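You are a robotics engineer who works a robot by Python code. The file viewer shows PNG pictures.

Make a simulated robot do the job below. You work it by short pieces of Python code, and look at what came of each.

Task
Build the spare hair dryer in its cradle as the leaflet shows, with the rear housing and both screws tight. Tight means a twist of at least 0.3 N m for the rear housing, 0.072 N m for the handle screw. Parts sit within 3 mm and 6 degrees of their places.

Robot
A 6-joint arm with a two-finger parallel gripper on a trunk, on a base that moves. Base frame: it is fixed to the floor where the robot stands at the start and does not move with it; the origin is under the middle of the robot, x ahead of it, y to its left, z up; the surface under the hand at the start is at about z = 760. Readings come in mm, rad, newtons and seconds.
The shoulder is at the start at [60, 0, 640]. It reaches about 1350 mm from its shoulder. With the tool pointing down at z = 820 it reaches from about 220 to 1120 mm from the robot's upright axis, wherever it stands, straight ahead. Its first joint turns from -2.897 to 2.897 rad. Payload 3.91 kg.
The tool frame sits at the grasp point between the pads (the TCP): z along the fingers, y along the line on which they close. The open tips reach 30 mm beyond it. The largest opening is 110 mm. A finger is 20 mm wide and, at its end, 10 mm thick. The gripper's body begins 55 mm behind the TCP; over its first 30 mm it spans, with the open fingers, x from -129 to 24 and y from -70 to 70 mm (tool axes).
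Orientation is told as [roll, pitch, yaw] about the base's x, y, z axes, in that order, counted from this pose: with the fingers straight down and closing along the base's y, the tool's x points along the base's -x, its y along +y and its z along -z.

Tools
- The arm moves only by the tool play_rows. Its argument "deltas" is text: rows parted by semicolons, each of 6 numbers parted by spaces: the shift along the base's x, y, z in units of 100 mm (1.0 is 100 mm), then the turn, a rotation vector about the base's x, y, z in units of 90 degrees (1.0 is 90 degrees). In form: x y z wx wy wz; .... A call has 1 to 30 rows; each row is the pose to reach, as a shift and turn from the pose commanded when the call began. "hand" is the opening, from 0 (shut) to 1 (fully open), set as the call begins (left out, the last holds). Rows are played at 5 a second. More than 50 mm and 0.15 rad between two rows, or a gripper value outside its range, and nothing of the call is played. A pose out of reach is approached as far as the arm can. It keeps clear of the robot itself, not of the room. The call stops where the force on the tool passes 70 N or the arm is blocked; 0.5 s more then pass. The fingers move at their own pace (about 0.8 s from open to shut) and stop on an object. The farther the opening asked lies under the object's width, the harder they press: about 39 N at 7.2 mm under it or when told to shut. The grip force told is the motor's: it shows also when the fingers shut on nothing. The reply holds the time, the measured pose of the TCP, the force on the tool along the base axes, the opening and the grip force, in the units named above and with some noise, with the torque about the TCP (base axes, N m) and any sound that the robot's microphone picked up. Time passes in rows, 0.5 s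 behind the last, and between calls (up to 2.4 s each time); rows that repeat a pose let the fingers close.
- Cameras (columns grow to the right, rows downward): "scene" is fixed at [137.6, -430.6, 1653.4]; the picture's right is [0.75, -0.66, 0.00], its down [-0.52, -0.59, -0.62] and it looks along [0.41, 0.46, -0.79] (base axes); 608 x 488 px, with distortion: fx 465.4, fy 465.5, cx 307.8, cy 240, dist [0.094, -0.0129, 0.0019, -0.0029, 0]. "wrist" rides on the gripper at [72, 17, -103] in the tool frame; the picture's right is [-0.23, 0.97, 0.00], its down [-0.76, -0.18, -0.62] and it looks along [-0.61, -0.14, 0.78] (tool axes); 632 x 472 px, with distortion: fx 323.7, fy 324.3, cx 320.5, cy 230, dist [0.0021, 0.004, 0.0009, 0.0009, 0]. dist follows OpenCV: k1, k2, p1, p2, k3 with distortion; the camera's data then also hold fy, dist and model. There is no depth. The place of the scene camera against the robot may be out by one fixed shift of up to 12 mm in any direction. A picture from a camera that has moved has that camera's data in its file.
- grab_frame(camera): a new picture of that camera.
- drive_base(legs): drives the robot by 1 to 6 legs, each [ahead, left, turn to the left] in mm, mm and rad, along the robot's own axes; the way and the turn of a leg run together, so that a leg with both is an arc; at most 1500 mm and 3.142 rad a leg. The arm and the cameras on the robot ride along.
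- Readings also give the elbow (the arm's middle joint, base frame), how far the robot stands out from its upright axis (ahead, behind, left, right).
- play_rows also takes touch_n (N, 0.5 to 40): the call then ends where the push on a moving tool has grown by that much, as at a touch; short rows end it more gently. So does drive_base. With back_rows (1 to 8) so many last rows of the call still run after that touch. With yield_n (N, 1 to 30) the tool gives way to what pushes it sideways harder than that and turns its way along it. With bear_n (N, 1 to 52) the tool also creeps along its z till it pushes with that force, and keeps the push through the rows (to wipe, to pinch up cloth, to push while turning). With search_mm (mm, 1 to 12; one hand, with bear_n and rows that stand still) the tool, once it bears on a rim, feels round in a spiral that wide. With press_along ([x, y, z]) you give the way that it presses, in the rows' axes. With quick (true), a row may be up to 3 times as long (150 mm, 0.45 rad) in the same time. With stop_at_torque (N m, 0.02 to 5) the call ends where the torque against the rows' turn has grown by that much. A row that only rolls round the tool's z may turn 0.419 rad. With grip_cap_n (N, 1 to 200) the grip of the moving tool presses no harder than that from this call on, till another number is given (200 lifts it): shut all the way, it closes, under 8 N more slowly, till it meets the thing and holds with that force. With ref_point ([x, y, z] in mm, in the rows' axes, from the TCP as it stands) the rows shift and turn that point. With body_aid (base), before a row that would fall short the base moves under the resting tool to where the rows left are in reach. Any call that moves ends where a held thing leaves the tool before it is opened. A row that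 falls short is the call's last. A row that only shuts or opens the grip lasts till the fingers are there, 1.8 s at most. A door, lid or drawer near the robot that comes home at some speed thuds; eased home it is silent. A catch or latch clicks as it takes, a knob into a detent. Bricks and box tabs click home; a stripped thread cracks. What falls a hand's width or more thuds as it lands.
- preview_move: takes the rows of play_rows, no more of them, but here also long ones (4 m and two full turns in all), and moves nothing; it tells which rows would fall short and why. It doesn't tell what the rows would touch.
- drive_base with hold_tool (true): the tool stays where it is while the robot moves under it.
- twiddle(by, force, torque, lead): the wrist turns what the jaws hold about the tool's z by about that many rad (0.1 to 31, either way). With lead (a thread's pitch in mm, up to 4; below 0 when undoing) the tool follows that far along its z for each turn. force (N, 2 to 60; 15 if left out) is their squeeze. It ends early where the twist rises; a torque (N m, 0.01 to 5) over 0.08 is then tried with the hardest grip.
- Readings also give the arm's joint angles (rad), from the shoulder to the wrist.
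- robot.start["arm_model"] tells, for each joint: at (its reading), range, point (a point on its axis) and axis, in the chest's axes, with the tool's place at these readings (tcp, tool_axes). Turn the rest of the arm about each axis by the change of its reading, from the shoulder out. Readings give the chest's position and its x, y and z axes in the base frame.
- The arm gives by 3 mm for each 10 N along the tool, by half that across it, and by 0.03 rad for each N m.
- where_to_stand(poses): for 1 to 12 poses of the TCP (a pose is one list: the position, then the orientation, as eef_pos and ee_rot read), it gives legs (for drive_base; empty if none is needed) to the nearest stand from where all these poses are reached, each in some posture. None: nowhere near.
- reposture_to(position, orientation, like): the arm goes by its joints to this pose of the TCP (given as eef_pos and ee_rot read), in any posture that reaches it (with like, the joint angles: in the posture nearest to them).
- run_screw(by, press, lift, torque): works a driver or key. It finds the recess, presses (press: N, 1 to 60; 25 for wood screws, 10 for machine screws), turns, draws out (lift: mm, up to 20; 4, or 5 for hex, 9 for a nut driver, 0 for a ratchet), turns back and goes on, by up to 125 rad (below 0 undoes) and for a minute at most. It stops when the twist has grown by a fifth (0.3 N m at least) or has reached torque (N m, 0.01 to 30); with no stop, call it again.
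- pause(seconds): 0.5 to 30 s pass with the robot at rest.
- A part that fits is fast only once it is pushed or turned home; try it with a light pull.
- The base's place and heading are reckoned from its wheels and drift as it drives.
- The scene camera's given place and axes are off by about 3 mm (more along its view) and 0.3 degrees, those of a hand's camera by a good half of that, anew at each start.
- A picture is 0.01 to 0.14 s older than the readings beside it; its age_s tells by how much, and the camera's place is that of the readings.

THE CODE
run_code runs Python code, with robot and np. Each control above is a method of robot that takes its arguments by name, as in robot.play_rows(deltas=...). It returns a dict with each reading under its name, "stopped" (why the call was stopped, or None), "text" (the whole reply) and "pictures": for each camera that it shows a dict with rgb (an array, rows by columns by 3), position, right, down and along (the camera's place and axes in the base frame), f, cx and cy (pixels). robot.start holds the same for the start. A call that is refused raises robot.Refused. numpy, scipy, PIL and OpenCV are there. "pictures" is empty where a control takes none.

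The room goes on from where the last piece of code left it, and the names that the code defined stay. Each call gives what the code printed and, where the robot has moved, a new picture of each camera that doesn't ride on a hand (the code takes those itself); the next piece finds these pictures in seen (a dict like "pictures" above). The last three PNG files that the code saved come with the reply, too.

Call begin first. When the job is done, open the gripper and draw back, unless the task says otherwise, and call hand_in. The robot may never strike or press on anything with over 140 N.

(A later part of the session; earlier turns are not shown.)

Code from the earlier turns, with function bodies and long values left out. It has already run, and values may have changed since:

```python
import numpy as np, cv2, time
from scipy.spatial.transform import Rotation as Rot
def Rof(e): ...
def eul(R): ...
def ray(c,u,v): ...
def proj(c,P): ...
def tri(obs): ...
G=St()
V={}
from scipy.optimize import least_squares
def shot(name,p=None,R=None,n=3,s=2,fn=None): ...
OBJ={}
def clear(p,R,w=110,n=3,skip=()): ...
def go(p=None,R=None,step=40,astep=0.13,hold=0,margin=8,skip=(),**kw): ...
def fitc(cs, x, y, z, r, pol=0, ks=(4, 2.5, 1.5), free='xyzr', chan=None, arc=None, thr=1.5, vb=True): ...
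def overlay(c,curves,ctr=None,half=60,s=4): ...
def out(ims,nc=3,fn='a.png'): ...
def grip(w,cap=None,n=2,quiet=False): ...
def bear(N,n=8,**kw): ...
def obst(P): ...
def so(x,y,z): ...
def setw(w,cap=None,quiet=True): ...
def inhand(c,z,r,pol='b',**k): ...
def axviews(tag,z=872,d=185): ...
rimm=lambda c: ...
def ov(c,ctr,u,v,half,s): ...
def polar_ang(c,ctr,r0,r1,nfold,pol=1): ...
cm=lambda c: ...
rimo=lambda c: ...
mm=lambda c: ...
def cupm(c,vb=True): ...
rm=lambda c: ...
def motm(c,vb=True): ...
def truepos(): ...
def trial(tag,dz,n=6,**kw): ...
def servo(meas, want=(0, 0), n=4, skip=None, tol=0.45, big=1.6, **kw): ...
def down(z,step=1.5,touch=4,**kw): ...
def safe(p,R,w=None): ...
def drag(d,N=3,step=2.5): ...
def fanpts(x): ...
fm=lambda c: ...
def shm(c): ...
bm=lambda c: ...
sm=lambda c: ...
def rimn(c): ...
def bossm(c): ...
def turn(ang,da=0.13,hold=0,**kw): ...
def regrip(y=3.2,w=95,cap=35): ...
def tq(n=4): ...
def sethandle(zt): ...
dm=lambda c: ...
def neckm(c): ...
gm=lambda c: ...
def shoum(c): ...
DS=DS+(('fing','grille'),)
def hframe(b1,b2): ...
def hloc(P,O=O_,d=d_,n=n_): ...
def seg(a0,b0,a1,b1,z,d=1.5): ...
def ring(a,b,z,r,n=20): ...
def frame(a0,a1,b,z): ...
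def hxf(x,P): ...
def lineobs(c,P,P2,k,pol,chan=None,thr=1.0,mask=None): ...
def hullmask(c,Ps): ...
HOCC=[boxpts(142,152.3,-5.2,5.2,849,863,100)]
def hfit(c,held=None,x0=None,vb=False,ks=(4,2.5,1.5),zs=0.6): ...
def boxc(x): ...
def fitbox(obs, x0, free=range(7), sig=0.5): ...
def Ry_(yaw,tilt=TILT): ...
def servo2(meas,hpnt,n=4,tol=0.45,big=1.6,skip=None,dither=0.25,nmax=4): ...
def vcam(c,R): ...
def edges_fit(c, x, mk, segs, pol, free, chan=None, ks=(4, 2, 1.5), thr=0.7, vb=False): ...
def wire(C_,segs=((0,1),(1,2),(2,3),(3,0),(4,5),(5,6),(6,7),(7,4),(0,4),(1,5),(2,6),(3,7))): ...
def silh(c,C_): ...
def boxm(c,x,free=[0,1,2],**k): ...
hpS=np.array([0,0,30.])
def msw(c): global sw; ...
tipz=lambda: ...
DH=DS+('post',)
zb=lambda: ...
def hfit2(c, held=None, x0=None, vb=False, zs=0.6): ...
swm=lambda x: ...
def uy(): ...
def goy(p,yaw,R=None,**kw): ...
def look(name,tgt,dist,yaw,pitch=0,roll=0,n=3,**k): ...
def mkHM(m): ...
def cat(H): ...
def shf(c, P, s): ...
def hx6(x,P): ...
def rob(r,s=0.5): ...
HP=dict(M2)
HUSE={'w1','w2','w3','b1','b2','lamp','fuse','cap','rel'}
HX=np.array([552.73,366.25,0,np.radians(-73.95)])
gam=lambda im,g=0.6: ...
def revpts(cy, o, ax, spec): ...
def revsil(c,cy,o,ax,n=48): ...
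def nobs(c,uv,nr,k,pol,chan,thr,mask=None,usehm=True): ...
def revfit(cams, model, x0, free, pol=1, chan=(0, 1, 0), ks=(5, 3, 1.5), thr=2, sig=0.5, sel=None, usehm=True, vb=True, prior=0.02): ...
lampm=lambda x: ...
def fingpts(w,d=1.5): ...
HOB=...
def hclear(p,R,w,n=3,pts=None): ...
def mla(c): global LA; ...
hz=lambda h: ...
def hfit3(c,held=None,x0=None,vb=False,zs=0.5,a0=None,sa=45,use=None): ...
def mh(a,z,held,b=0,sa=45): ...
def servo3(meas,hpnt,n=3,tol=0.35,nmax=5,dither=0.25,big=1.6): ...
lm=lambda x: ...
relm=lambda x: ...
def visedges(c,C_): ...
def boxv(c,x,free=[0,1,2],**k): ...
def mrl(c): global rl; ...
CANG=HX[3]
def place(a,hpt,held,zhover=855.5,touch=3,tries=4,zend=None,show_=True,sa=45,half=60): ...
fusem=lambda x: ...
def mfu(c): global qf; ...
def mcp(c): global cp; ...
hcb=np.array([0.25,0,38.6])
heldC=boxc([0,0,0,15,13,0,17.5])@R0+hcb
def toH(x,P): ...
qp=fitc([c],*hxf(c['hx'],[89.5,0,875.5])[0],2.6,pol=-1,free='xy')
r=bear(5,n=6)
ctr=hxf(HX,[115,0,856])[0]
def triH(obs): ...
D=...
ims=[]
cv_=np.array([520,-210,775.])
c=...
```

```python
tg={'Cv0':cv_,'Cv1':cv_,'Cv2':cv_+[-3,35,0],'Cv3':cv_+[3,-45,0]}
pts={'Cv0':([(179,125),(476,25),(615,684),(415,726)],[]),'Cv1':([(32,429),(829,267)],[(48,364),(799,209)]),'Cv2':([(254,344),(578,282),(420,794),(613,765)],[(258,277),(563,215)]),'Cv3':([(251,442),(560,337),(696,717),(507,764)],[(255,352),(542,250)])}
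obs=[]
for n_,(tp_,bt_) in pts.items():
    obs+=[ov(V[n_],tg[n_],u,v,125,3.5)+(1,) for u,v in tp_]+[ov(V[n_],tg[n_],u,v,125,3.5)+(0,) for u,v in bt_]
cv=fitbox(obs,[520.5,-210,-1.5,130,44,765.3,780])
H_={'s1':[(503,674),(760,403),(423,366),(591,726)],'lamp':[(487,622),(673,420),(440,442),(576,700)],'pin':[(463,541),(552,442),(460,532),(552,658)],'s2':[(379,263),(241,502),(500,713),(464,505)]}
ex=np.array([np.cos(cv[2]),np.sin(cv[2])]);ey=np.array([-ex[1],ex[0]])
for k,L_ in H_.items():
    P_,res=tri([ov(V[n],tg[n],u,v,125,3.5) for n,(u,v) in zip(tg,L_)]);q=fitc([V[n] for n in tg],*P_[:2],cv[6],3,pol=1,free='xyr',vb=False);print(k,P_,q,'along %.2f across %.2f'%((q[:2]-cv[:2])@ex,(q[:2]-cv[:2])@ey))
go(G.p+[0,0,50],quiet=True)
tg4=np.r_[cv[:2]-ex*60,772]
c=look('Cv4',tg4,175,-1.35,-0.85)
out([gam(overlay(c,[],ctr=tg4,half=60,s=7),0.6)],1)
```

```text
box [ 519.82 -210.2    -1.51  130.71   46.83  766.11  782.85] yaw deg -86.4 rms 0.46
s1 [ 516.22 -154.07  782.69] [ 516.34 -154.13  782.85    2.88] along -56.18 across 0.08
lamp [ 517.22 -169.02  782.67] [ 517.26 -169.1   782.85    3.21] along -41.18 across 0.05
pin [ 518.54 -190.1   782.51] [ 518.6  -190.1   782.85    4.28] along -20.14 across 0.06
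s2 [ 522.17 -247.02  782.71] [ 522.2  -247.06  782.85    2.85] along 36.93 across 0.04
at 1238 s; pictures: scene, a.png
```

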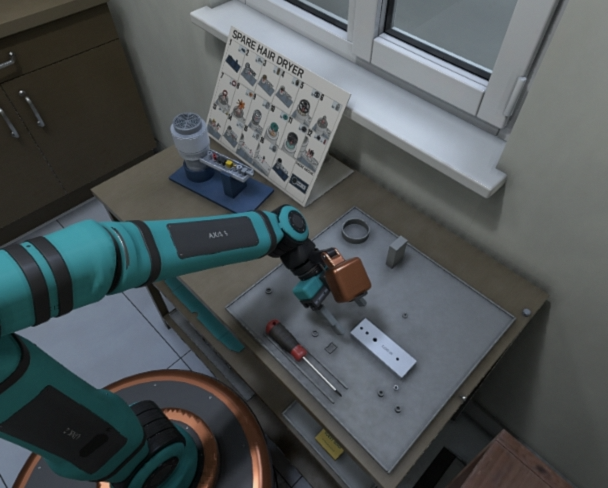

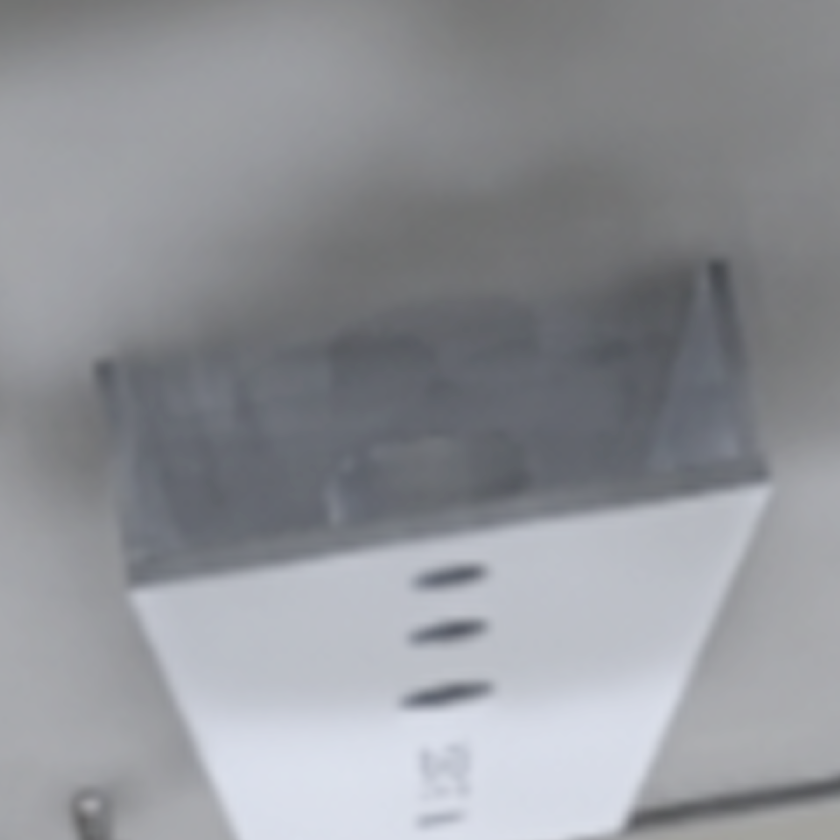

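```python
CH=[(-56.18,2.88),(-41.18,3.2),(-20.14,4.28),(36.93,2.86)]
def covpts(x,n=20):
    # x: cx,cy,yaw,ztop -> points, tangents, polarity
    t=np.linspace(0,2*np.pi,n,endpoint=False);P=[];T=[]
    for a,r_ in CH: P.append(np.c_[a+r_*np.cos(t),r_*np.sin(t)]);T.append(np.c_[-np.sin(t),np.cos(t)])
    L2,W2=cv[3]/2,cv[4]/2;C4=np.array([[L2,W2],[-L2,W2],[-L2,-W2],[L2,-W2]])
    for i in range(4):
        p,q=C4[i],C4[(i+1)%4];m=int(np.linalg.norm(q-p)/3);s_=np.linspace(0.05,0.95,m)[:,None];P.append(p*(1-s_)+q*s_);T.append(np.tile((q-p)/np.linalg.norm(q-p),(m,1)))
    P=np.vstack(P);T=np.vstack(T);c_,s_=np.cos(x[2]),np.sin(x[2]);M=np.array([[c_,s_],[-s_,c_]])
    Q=np.c_[P@M+x[:2],x[3]+(P[:,0]*x[4] if len(x)>4 else 0*P[:,0])];return Q,np.c_[T@M,np.zeros(len(T))]
def covfit(c,x0,free=(0,1,2),ks=(5,3,1.5),vb=False):
    x=np.array(x0,float);free=list(free)
    for k in ks:
        P,T=covpts(x);ok,e_,nr=lineobs(c,P,P+.3*T,k,0,thr=2)
        def f(v):
            xx=x.copy();xx[free]=v;return rob(((proj(c,covpts(xx)[0])-e_)*nr).sum(1)[ok])
        s=least_squares(f,x[free],x_scale=np.array([1,1,.01,1,.01])[free]);x[free]=s.x
    c['cp_']=covpts(x)[0][ok]
    if vb: print('cover',x,'yaw %.2f'%np.degrees(x[2]),'n',ok.sum(),'mad %.2f'%np.median(np.abs(s.fun)))
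    return x
TC=0.2;RCv=Ry_(cv[2]+np.pi,TC);RCp=Ry_(HX[3]+np.pi,TC)
pf=hxf(HX,[121.5,0,851.7+7])[0]-RCp@hpS;print(clear(pf,RCp,60,4,skip=[s for s in DS if 'hand' in s[1]]))
for k in ('cov1','cov2','cov3'): OBJ.pop(k,None)
OBJ['scr1']=(484,-280,6,786)
xcv=np.r_[cv[:3],cv[6]]
gp=lambda x:np.r_[x[:2]+12*np.array([np.cos(x[2]),np.sin(x[2])]),773.1]
go(G.p+[0,0,60],quiet=True)
goy(gp(xcv)+[0,0,70]-RCv@hpS,cv[2]+np.pi,RCv,quiet=True,hand=64/110)
go(gp(xcv)+[0,0,22]-RCv@hpS,hold=1,quiet=True)
def mcv(c):
    global xcv
    xcv=covfit(c,xcv,vb=True);return gp(xcv)
c,d=servo3(mcv,hpS,n=2,tol=0.5); print(eul(c['R']), xcv[2]+np.pi)
out([overlay(c,[c['cp_']],ctr=gp(xcv),half=150,s=3)],1)
```

```text
[(6.7, 'fing', 'post'), (13.4, 'orange', 'grille'), (24.4, 'orange', 'dryer'), (39.4, 'fing', 'tail')]
cover [ 519.75 -210.99   -1.51  782.85] yaw -86.32 n 193 mad 0.27
cover [ 519.67 -209.94   -1.51  782.85] yaw -86.33 n 192 mad 0.24
cover [ 519.71 -210.73   -1.51  782.85] yaw -86.30 n 192 mad 0.23
cover [ 520.14 -210.58   -1.51  782.85] yaw -86.30 n 192 mad 0.23
  servo [ -0.43   0.28 -21.69] [  0.94  -0.47 -21.49] [  0.24  -1.33 -22.02] [ -0.55  -0.79 -22.53]
[ 0.   -0.2   1.64] 1.635456230777997
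at 1248 s; pictures: scene, a.png
```

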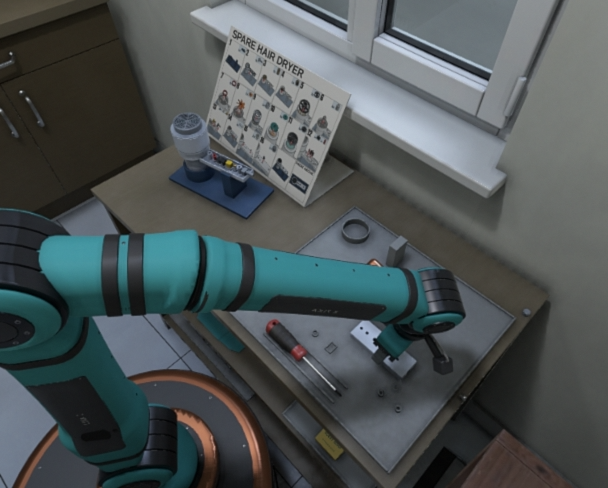

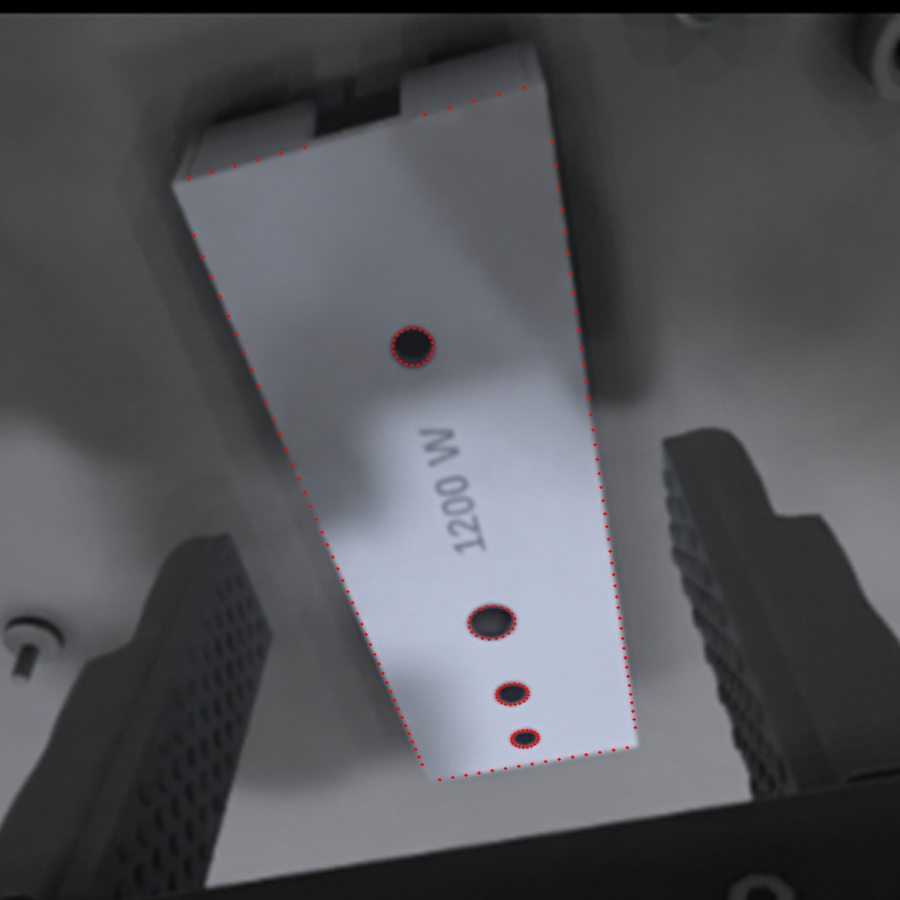

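```python
r=down(G.p[2]-(hz(hpS)-773.3),step=4,touch=4)
r=setw(0,cap=30,quiet=False); r=grip(0,n=3)
c1=shot('cv5',n=3);xcv=covfit(c1,xcv,vb=True);x4=covfit(c1,np.r_[xcv,0],free=(0,1,2,3,4),vb=True)
Rg=c1['R'];print('top centre in tool',Rg.T@(np.r_[xcv[:2],xcv[3]]-c1['P']),Rg.T@(np.r_[x4[:2],x4[3]]-c1['P']))
go(G.p+[0,0,12],step=3,hold=1,touch_n=8)
go(G.p+[0,0,50],step=10,hold=1)
c=shot('cv6',n=3);v=vcam(c,Rg);xv=x4.copy();xv[:2]-=c1['P'][:2];xv[3]-=c1['P'][2]
xv=covfit(v,xv,free=(0,1,2,3,4),vb=True);print(Rg.T@np.r_[xv[:2],xv[3]])
out([overlay(v,[v['cp_']],ctr=Rg@hpS,half=150,s=3)],1)
```

```text
t1250 p [519.1, -229.0, 802.9] e [-0.001, -0.197, 1.636] F [-0.7, -0.2, 0.2] T [0.02, -0.03, -0.01] w 64.3 gf 0.1 | 
 t1252 p [519.4, -229.1, 802.5] e [0.001, -0.199, 1.636] F [-0.5, 0.8, 0.9] T [-0.02, -0.05, 0.02] w 46.4 gf 27.2 | mean force: [-0.09, 0.05, 0.42]
 t1252 p [519.3, -229.1, 802.5] e [0.001, -0.199, 1.636] F [-0.4, 0.6, 0.7] T [-0.01, -0.06, 0.0] w 46.4 gf 27.0 | mean force: [0.31, 0.17, 1.01]
cover [ 518.25 -211.37   -1.51  782.85] yaw -86.38 n 114 mad 0.25
cover [ 518.09 -211.88   -1.51  783.6     0.  ] yaw -86.41 n 112 mad 0.04
top centre in tool [-13.27  -0.17  23.32] [-12.93   0.03  22.49]
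 t1254 p [521.9, -228.8, 815.2] e [0.005, -0.201, 1.635] F [0.4, 0.5, -0.1] T [0.0, 0.02, -0.03] w 46.4 gf 26.7 | 
 t1255 p [520.1, -228.9, 865.0] e [0.005, -0.201, 1.635] F [0.2, 0.2, -0.2] T [0.01, 0.0, 0.03] w 46.4 gf 26.5 | 
cover [ -1.2   17.32  -1.51 -19.65   0.  ] yaw -86.38 n 114 mad 0.23
[-13.13   0.05  22.7 ]
at 1255 s; pictures: scene, a.png
```

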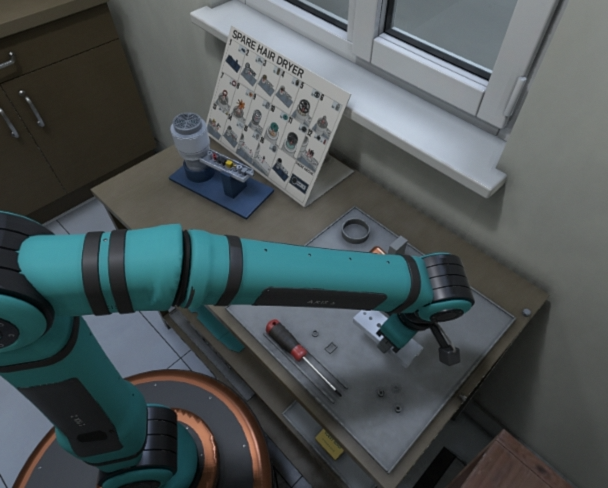

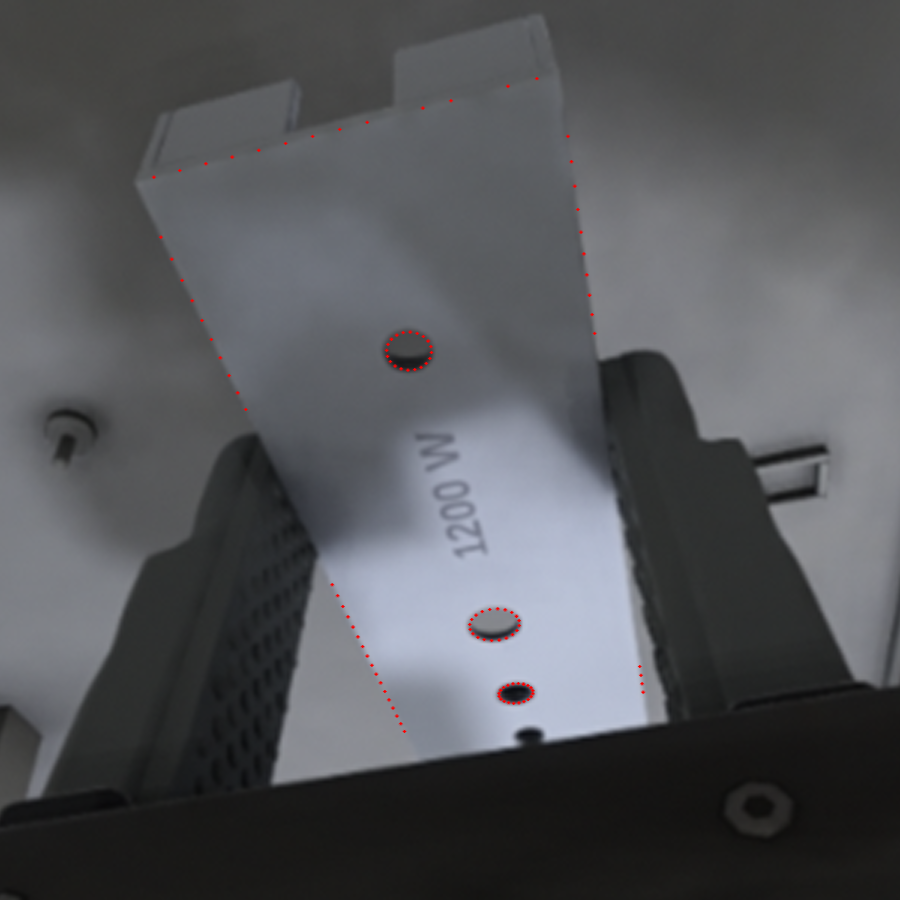

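```python
hcv=np.array([-13.1,0.0,22.7]);Lc=Rg.T@np.array([[np.cos(xv[2]),np.sin(xv[2]),0],[-np.sin(xv[2]),np.cos(xv[2]),0],[0,0,1]]).T   # cover axes in the tool frame
print(Lc,Ry_(0,TC).T@np.diag([-1,-1,1]))
heldV=boxc([0,0,0,131,47,-17,0])@Lc.T+hcv
AC=109.5;ZT=868.5
RCp=Ry_(HX[3]+np.pi,TC)
go([520,-150,1010],quiet=True)
go(hxf(HX,[AC+12,-58,ZT+120])[0]-RCp@hcv,RCp,quiet=True)
go(hxf(HX,[AC+12,-58,ZT+45])[0]-RCp@hcv,RCp,step=20,hold=2,quiet=True)
c=shot('cv7',n=3);x=hfit3(c,heldV,vb=True);x_=hfit3(c,heldV,vb=True,zs=3)
print('cover yaw',np.degrees(np.arctan2((c['R']@Lc)[1,0],(c['R']@Lc)[0,0])))
endf=lambda x,z0=844.3:hxf(x,wire(np.array([[172.1,20.8,855.1],[172.1,20.8,z0],[172.1,-20.8,z0],[172.1,-20.8,855.1]]),((0,1),(1,2),(2,3))))
out([overlay(c,[c['hp'],endf(x)],ctr=hxf(x,[140,-15,855])[0],half=150,s=3.5)],1)
```

```text
[[ 0.98  0.   -0.2 ]
 [ 0.   -1.    0.  ]
 [-0.2  -0.   -0.98]] [[ 0.98  0.   -0.2 ]
 [ 0.   -1.    0.  ]
 [-0.2   0.   -0.98]]
handle [552.26 366.83  -0.01] ang -73.81 score 43
handle [552.36 366.98  -0.24] ang -73.81 score 43
cover yaw -74.01515395954647
at 1262 s; pictures: scene, a.png
```

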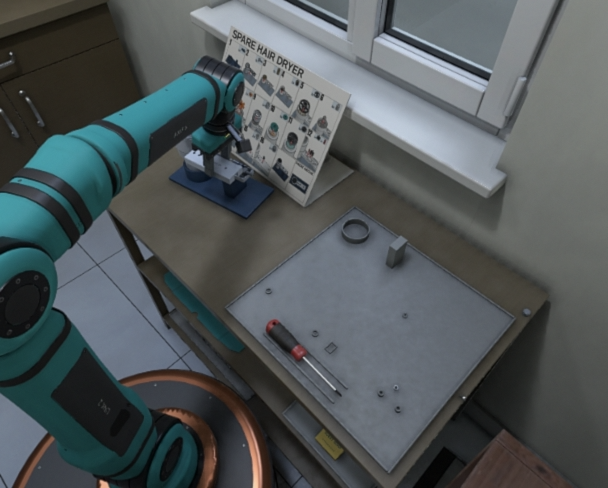

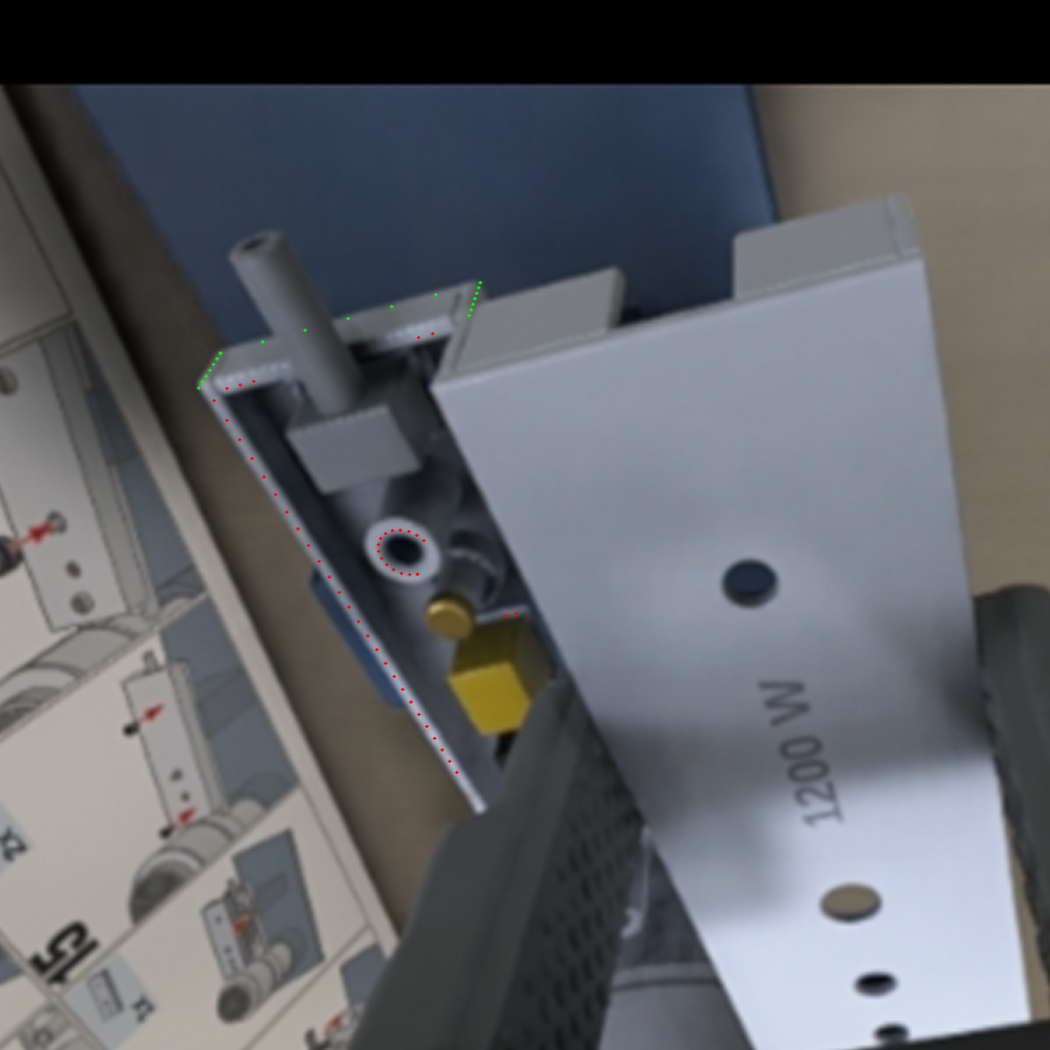

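```python
HX=np.array([552.7,366.4,0,np.radians(-73.85)])
RCp=Rot.from_euler('z',np.radians(0.12)).as_matrix()@G.R
RB_=[1,0,-0.7]
def endfit(c,held,x0=None,tail=None,ks=(5,3,1.5),vb=False,useface=True):
    x=(HX if x0 is None else x0).copy();x[2]=0;x[3]=HX[3]
    m=hullmask(c,[held@c['R'].T+c['P']]);m=cv2.dilate(m.astype(np.uint8),np.ones((5,5),np.uint8))>0
    def seg(p,q,n):
        t=np.linspace(0,1,n)[:,None];p=np.array(p,float);q=np.array(q,float);return p*(1-t)+q*t,np.tile((q-p)/np.linalg.norm(q-p),(n,1))
    Ss=[seg([172.1,8,844.3],[172.1,19.5,844.3],7),seg([172.1,-8,844.3],[172.1,-19.5,844.3],7),seg([172.1,20.8,845.5],[172.1,20.8,854],5),seg([172.1,-20.8,845.5],[172.1,-20.8,854],5),seg([170,20.8,855.1],[150,20.8,855.1],10),seg([170,-20.8,855.1],[150,-20.8,855.1],10)]
    P=np.vstack([s[0] for s in Ss]);T=np.vstack([s[1] for s in Ss])
    for k in ks:
        ok,e_,nr=lineobs(c,hxf(x,P),hxf(x,P+.3*T),k,0,chan=RB_,mask=m,thr=2.5)
        if not useface: ok[:]=False
        Q=P[ok];e_=e_[ok];nr=nr[ok]
        if tail is not None:
            cy,o,ax=tailm(tail,x);sp,n2=revsil(c,cy,o,ax);PP=revpts(cy,o,ax,sp);ok2,e2=nobs(c,proj(c,PP),n2,k,-1,RB_,2.5,mask=m);hq=np.c_[toH(x,PP),PP[:,2]];ok2&=hq[:,0]>177
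            Q=np.vstack([Q,hq[ok2]]);e_=np.vstack([e_,e2[ok2]]);nr=np.vstack([nr,n2[ok2]])
        f=lambda v:np.r_[rob(((proj(c,hxf(np.r_[v,0,x[3]],Q))-e_)*nr).sum(1)),(v-x[:2])*0.02]
        s=least_squares(f,x[:2]);x[:2]=s.x
    c['hx']=x;c['hp']=hxf(x,Q)
    if vb: print('end',x[:2],'n',len(Q),'mad %.2f'%np.median(np.abs(s.fun)))
    return x
def tailm(t,x):  # t: a_end,b,r,angle
    return [(-20,0,t[2])],hxf(x,[t[0],t[1],859.5])[0],np.array([np.cos(x[3]+t[3]),np.sin(x[3]+t[3]),0])
go(hxf(HX,[AC+5,0,ZT+45])[0]-RCp@hcv,RCp,step=20,hold=1,quiet=True)
go(hxf(HX,[AC+5,0,ZT+40])[0]-RCp@hcv,RCp,step=20,hold=2,quiet=True,skip=DH)
c=shot('cv8',n=3);x=endfit(c,heldV,vb=True)
TL=revfit([c],lambda t:tailm(t,x),[188.5,0,3.7,0],[0,1,2,3],pol=-1,chan=RB_,sel=lambda sp:sp[:,2]>0.4,prior=np.array([.02,.02,.02,5]))
print('cover yaw',np.degrees(np.arctan2((c['R']@Lc)[1,0],(c['R']@Lc)[0,0])), hxf(x,[AC,0,ZT])[0]-(c['P']+c['R']@hcv))
out([overlay(c,[c['hp'],c['rp']],ctr=hxf(x,[165,0,860])[0],half=90,s=5)],1)
```

```text
end [553.35 366.59] n 26 mad 0.01
rev [188.51  -0.23   3.89  -0.  ] n [17] mad 0.01
cover yaw -73.97225593634114 [ -2.75   4.33 -39.78]
at 1264 s; pictures: scene, a.png
```

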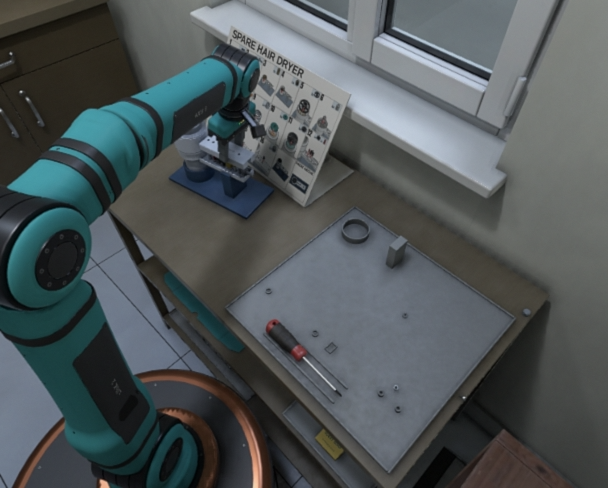

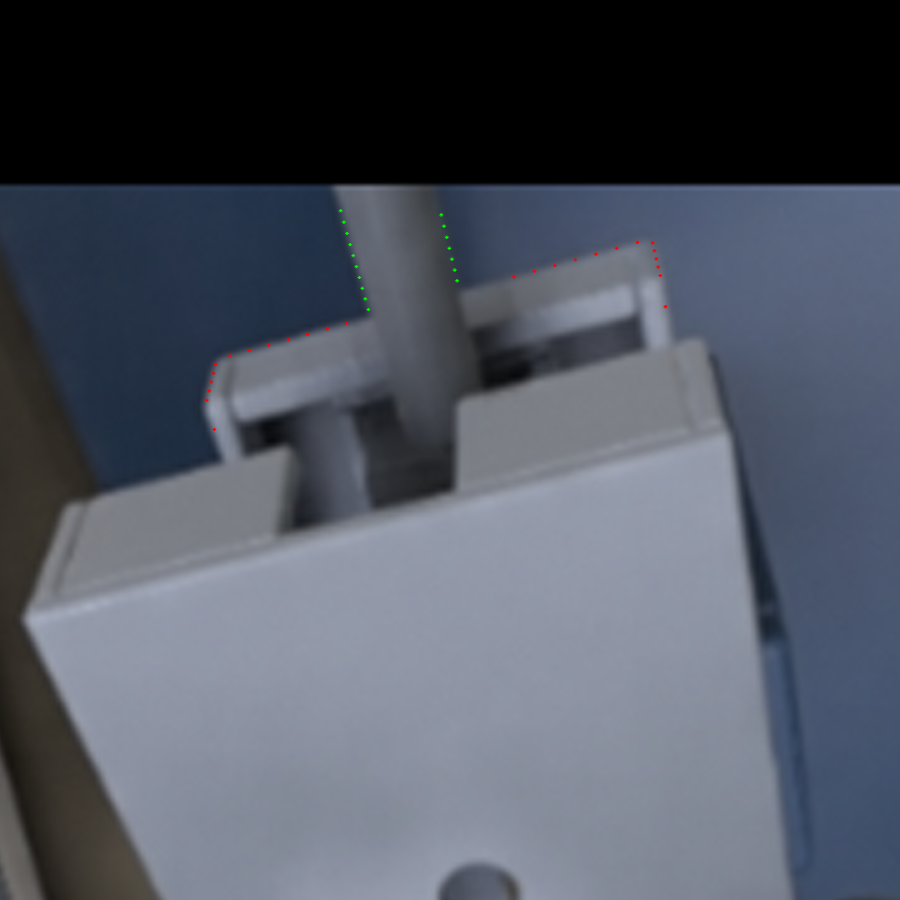

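```python
d=hxf(x,[AC+3,0,ZT+21])[0]-(c['P']+c['R']@hcv)
go(G.p+d,step=4,hold=2,quiet=True,skip=DH+('tail',),touch_n=4)
TLs=[]
c=shot('cv9',n=3);x=endfit(c,heldV,vb=True)
TL=revfit([c],lambda t:tailm(t,x),[188.5,-0.2,3.85,0],[0,1,2,3],pol=-1,chan=RB_,sel=lambda sp:sp[:,2]>0.4,prior=np.array([.02,.02,.02,5]))
print('cover yaw',np.degrees(np.arctan2((c['R']@Lc)[1,0],(c['R']@Lc)[0,0])), hxf(x,[AC,0,ZT])[0]-(c['P']+c['R']@hcv))
out([overlay(c,[c['hp'],c['rp']],ctr=hxf(x,[165,0,860])[0],half=90,s=5),overlay(c,[],ctr=hxf(x,[90,0,885])[0],half=90,s=5)],2)
```

```text
end [552.62 366.99] n 22 mad 0.02
rev [186.87  -0.11   3.89   0.  ] n [26] mad 0.06
cover yaw -74.0277291730851 [  0.84   3.08 -21.13]
at 1265 s; pictures: scene, a.png
```

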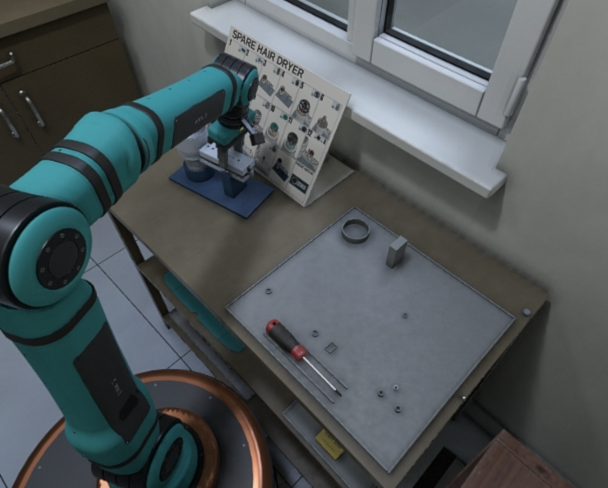

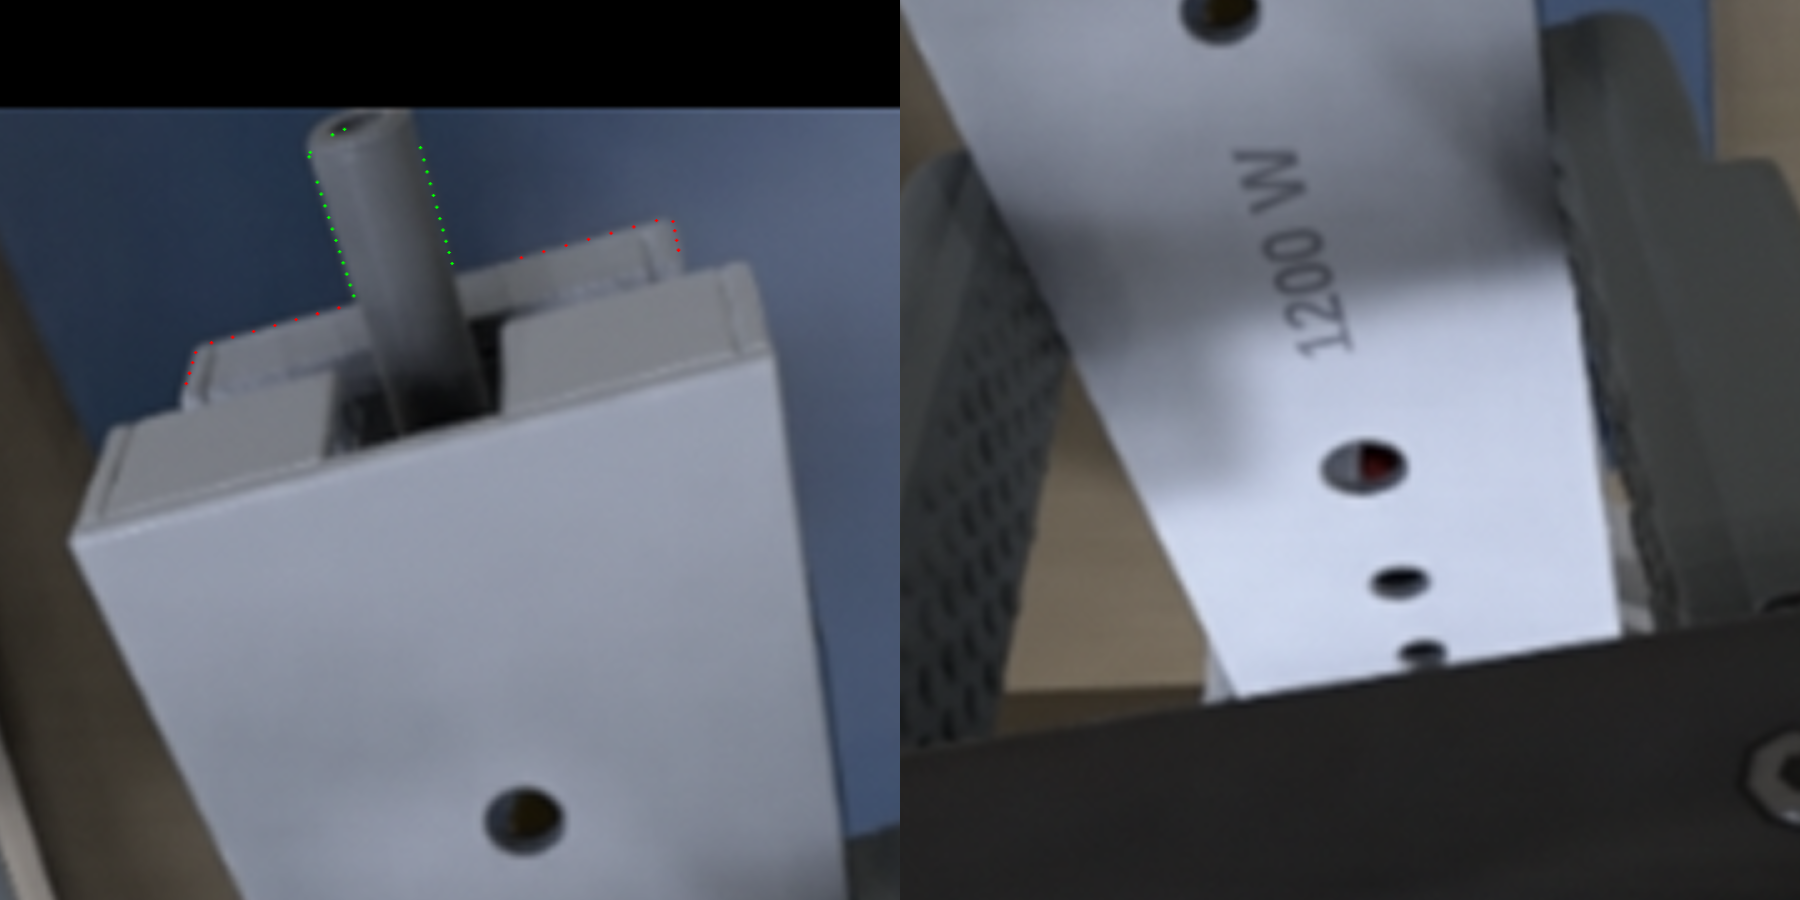

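```python
TL=np.array([188.3,-0.15,3.89,0])
def mce(c):
    x=endfit(c,heldV,tail=TL,ks=(4,2.5,1.5));return hxf(x,[AC,0,ZT])[0]
d=hxf(x,[AC+0.5,0,ZT+12.5])[0]-(c['P']+c['R']@hcv)
Rn=Rot.from_euler('z',np.radians(0.15)).as_matrix()@G.R
go(G.p+d,Rn,step=2.5,hold=1,quiet=True,margin=None,touch_n=3)
c,d=servo3(mce,hcv,n=3);print(len(c['hp']),'cover yaw',np.degrees(np.arctan2((c['R']@Lc)[1,0],(c['R']@Lc)[0,0])),'pitch',np.degrees((c['R']@Lc)[2,:2]))
r=down(G.p[2]-(hz(hcv)-(ZT+6)),step=1.2,touch=2.5,margin=None)
c=shot('cv10',n=3);d=mce(c)-(c['P']+c['R']@hcv);print(d,len(c['hp']))
out([overlay(c,[c['hp']],ctr=hxf(x,[165,0,860])[0],half=90,s=5),overlay(c,[],ctr=hxf(x,[90,0,875])[0],half=45,s=10)],2)
```

```text
servo [ -0.03   1.2  -12.41] [ -0.25  -0.38 -12.34] [ -0.69  -0.23 -12.4 ] [ -0.08  -0.94 -13.02] [ -0.47   0.12 -11.95]
47 cover yaw -74.06847104730002 pitch [-0.25  0.16]
 t1270 p [559.5, 340.8, 893.6] e [-0.001, -0.202, 1.854] F [0.4, 0.1, 0.0] T [-0.03, 0.0, 0.0] w 46.4 gf 27.2 | 
[ 0.57 -0.14 -4.91] 44
at 1270 s; pictures: scene, a.png
```

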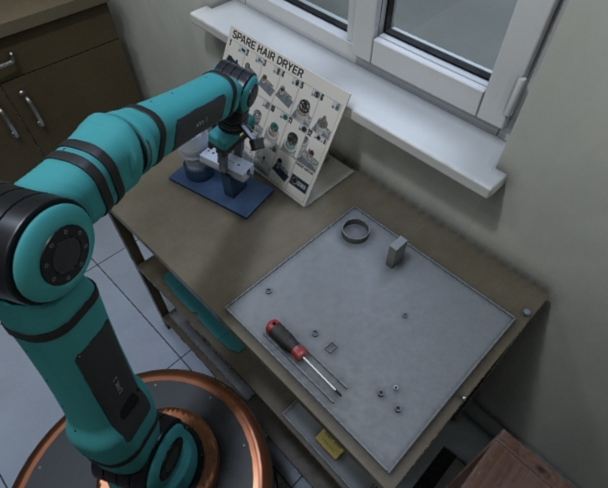

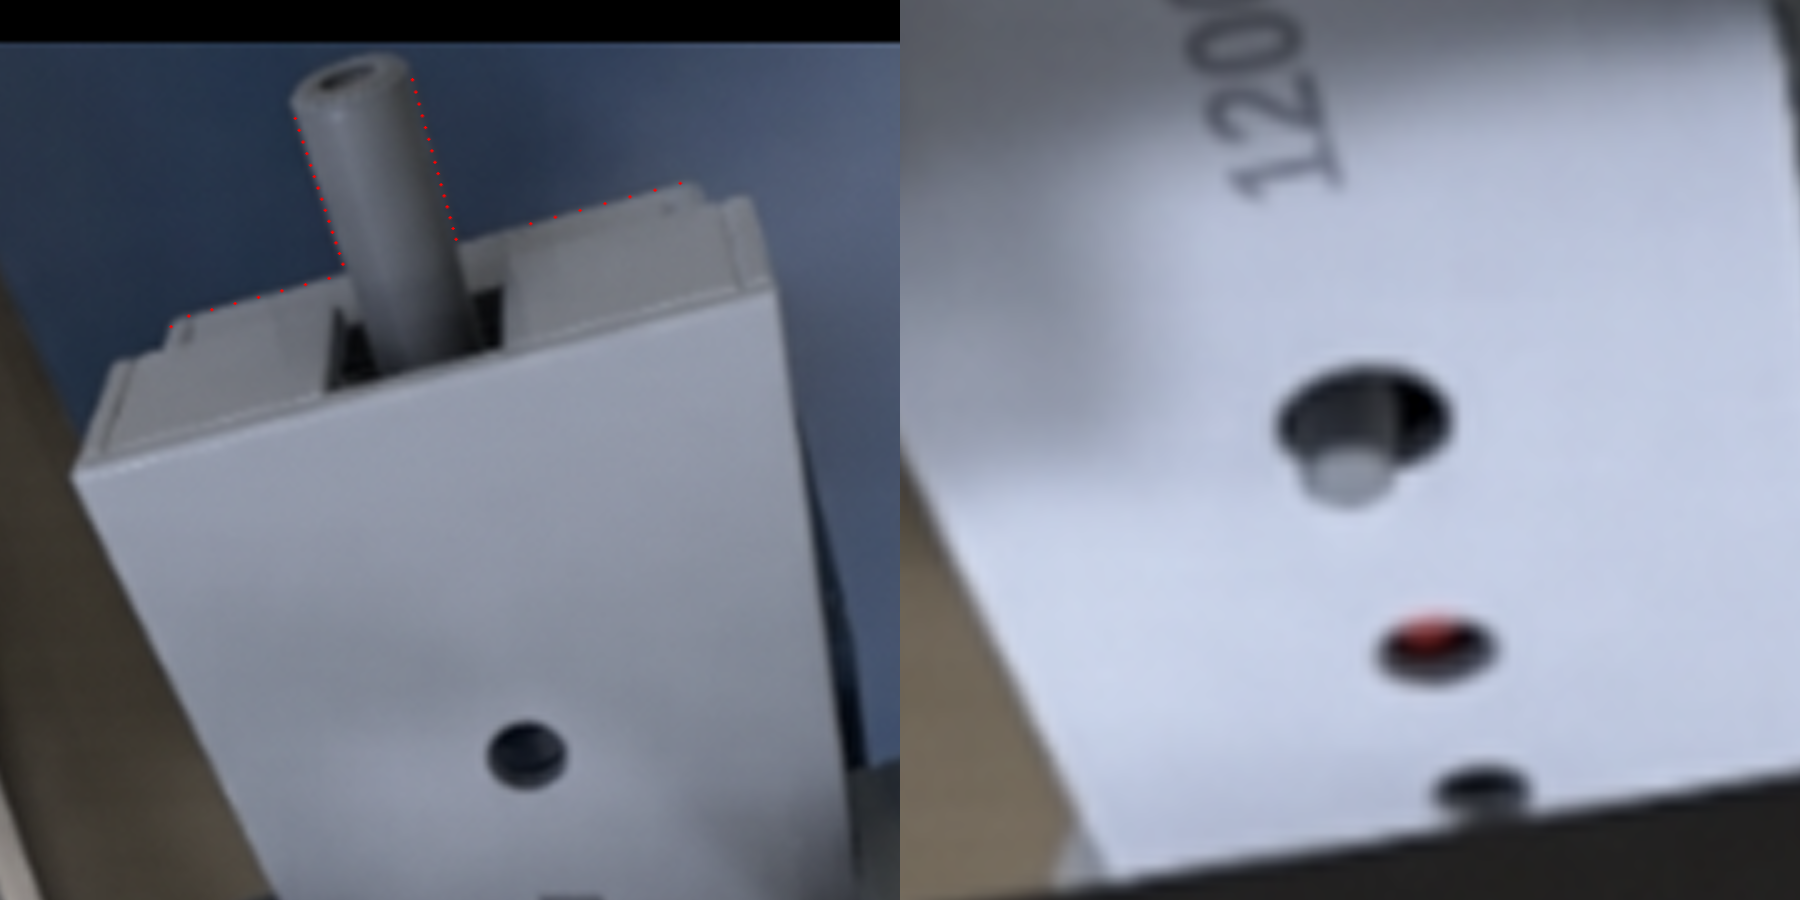

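```python
go(G.p+[0.6,-0.1,0.2],hold=1,quiet=True,margin=None)
c=shot('cv10',n=3);d=mce(c)-(c['P']+c['R']@hcv);print(d);G.pend=np.r_[d[:2],0]*0.5
r=down(G.p[2]-(hz(hcv)-(ZT-2.5)),step=1.0,touch=3,margin=None)
c=shot('cv10',n=3);d=mce(c)-(c['P']+c['R']@hcv);print(d,len(c['hp']))
out([overlay(c,[c['hp']],ctr=hxf(x,[165,0,860])[0],half=90,s=5),overlay(c,[],ctr=hxf(x,[90,0,875])[0],half=45,s=10)],2)
```

```text
[-0.08  0.28 -3.72]
 t1273 p [560.6, 341.5, 889.2] e [0.001, -0.202, 1.854] F [-1.7, 0.2, 1.1] T [-0.07, -0.02, 0.07] w 46.4 gf 26.8 | stopped in row 7: TOUCH
[-0.5   0.08 -1.78] 38
at 1273 s; pictures: scene, a.png
```

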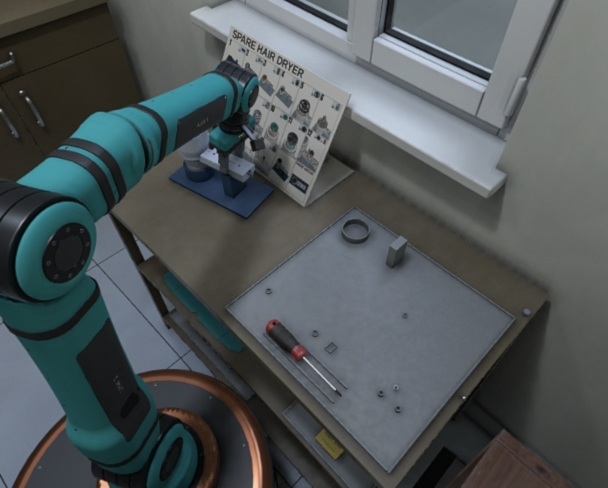

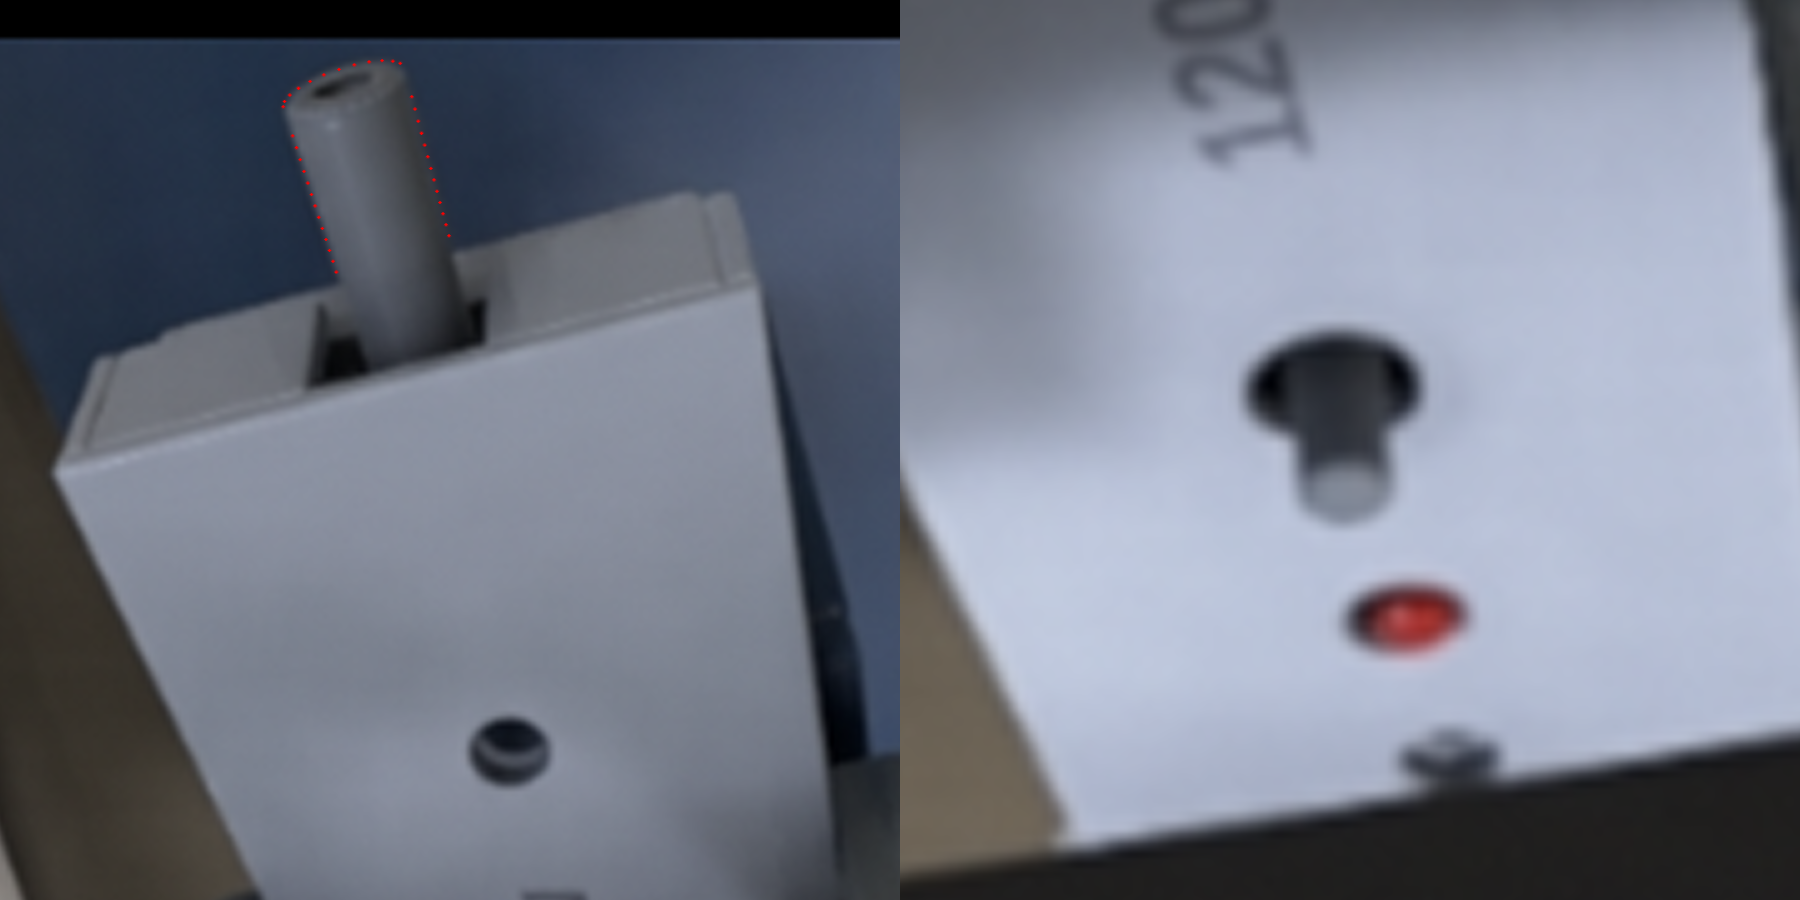

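```python
go(G.p+[-0.4,0,0],hold=0,quiet=True,margin=None)
r=bear(8,n=10,press_along=[0,0,-1])
print(np.array(r['eef_pos'])+Rof(r['ee_rot'])@hcv)
c=shot('cv11',n=3);d=mce(c)-(c['P']+c['R']@hcv);print(d,len(c['hp']))
out([overlay(c,[],ctr=hxf(x,[165,0,860])[0],half=90,s=5),overlay(c,[],ctr=hxf(x,[90,0,875])[0],half=45,s=10)],2)
```

```text
t1275 p [560.2, 341.6, 889.1] e [-0.001, -0.199, 1.853] F [1.8, -2.1, 8.2] T [-0.04, 0.03, -0.03] w 46.4 gf 26.7 | mean force: [1.64, -2.36, 7.19]
[555.4  358.25 869.44]
[-0.63 -0.15 -0.99] 39
at 1275 s; pictures: scene, a.png
```

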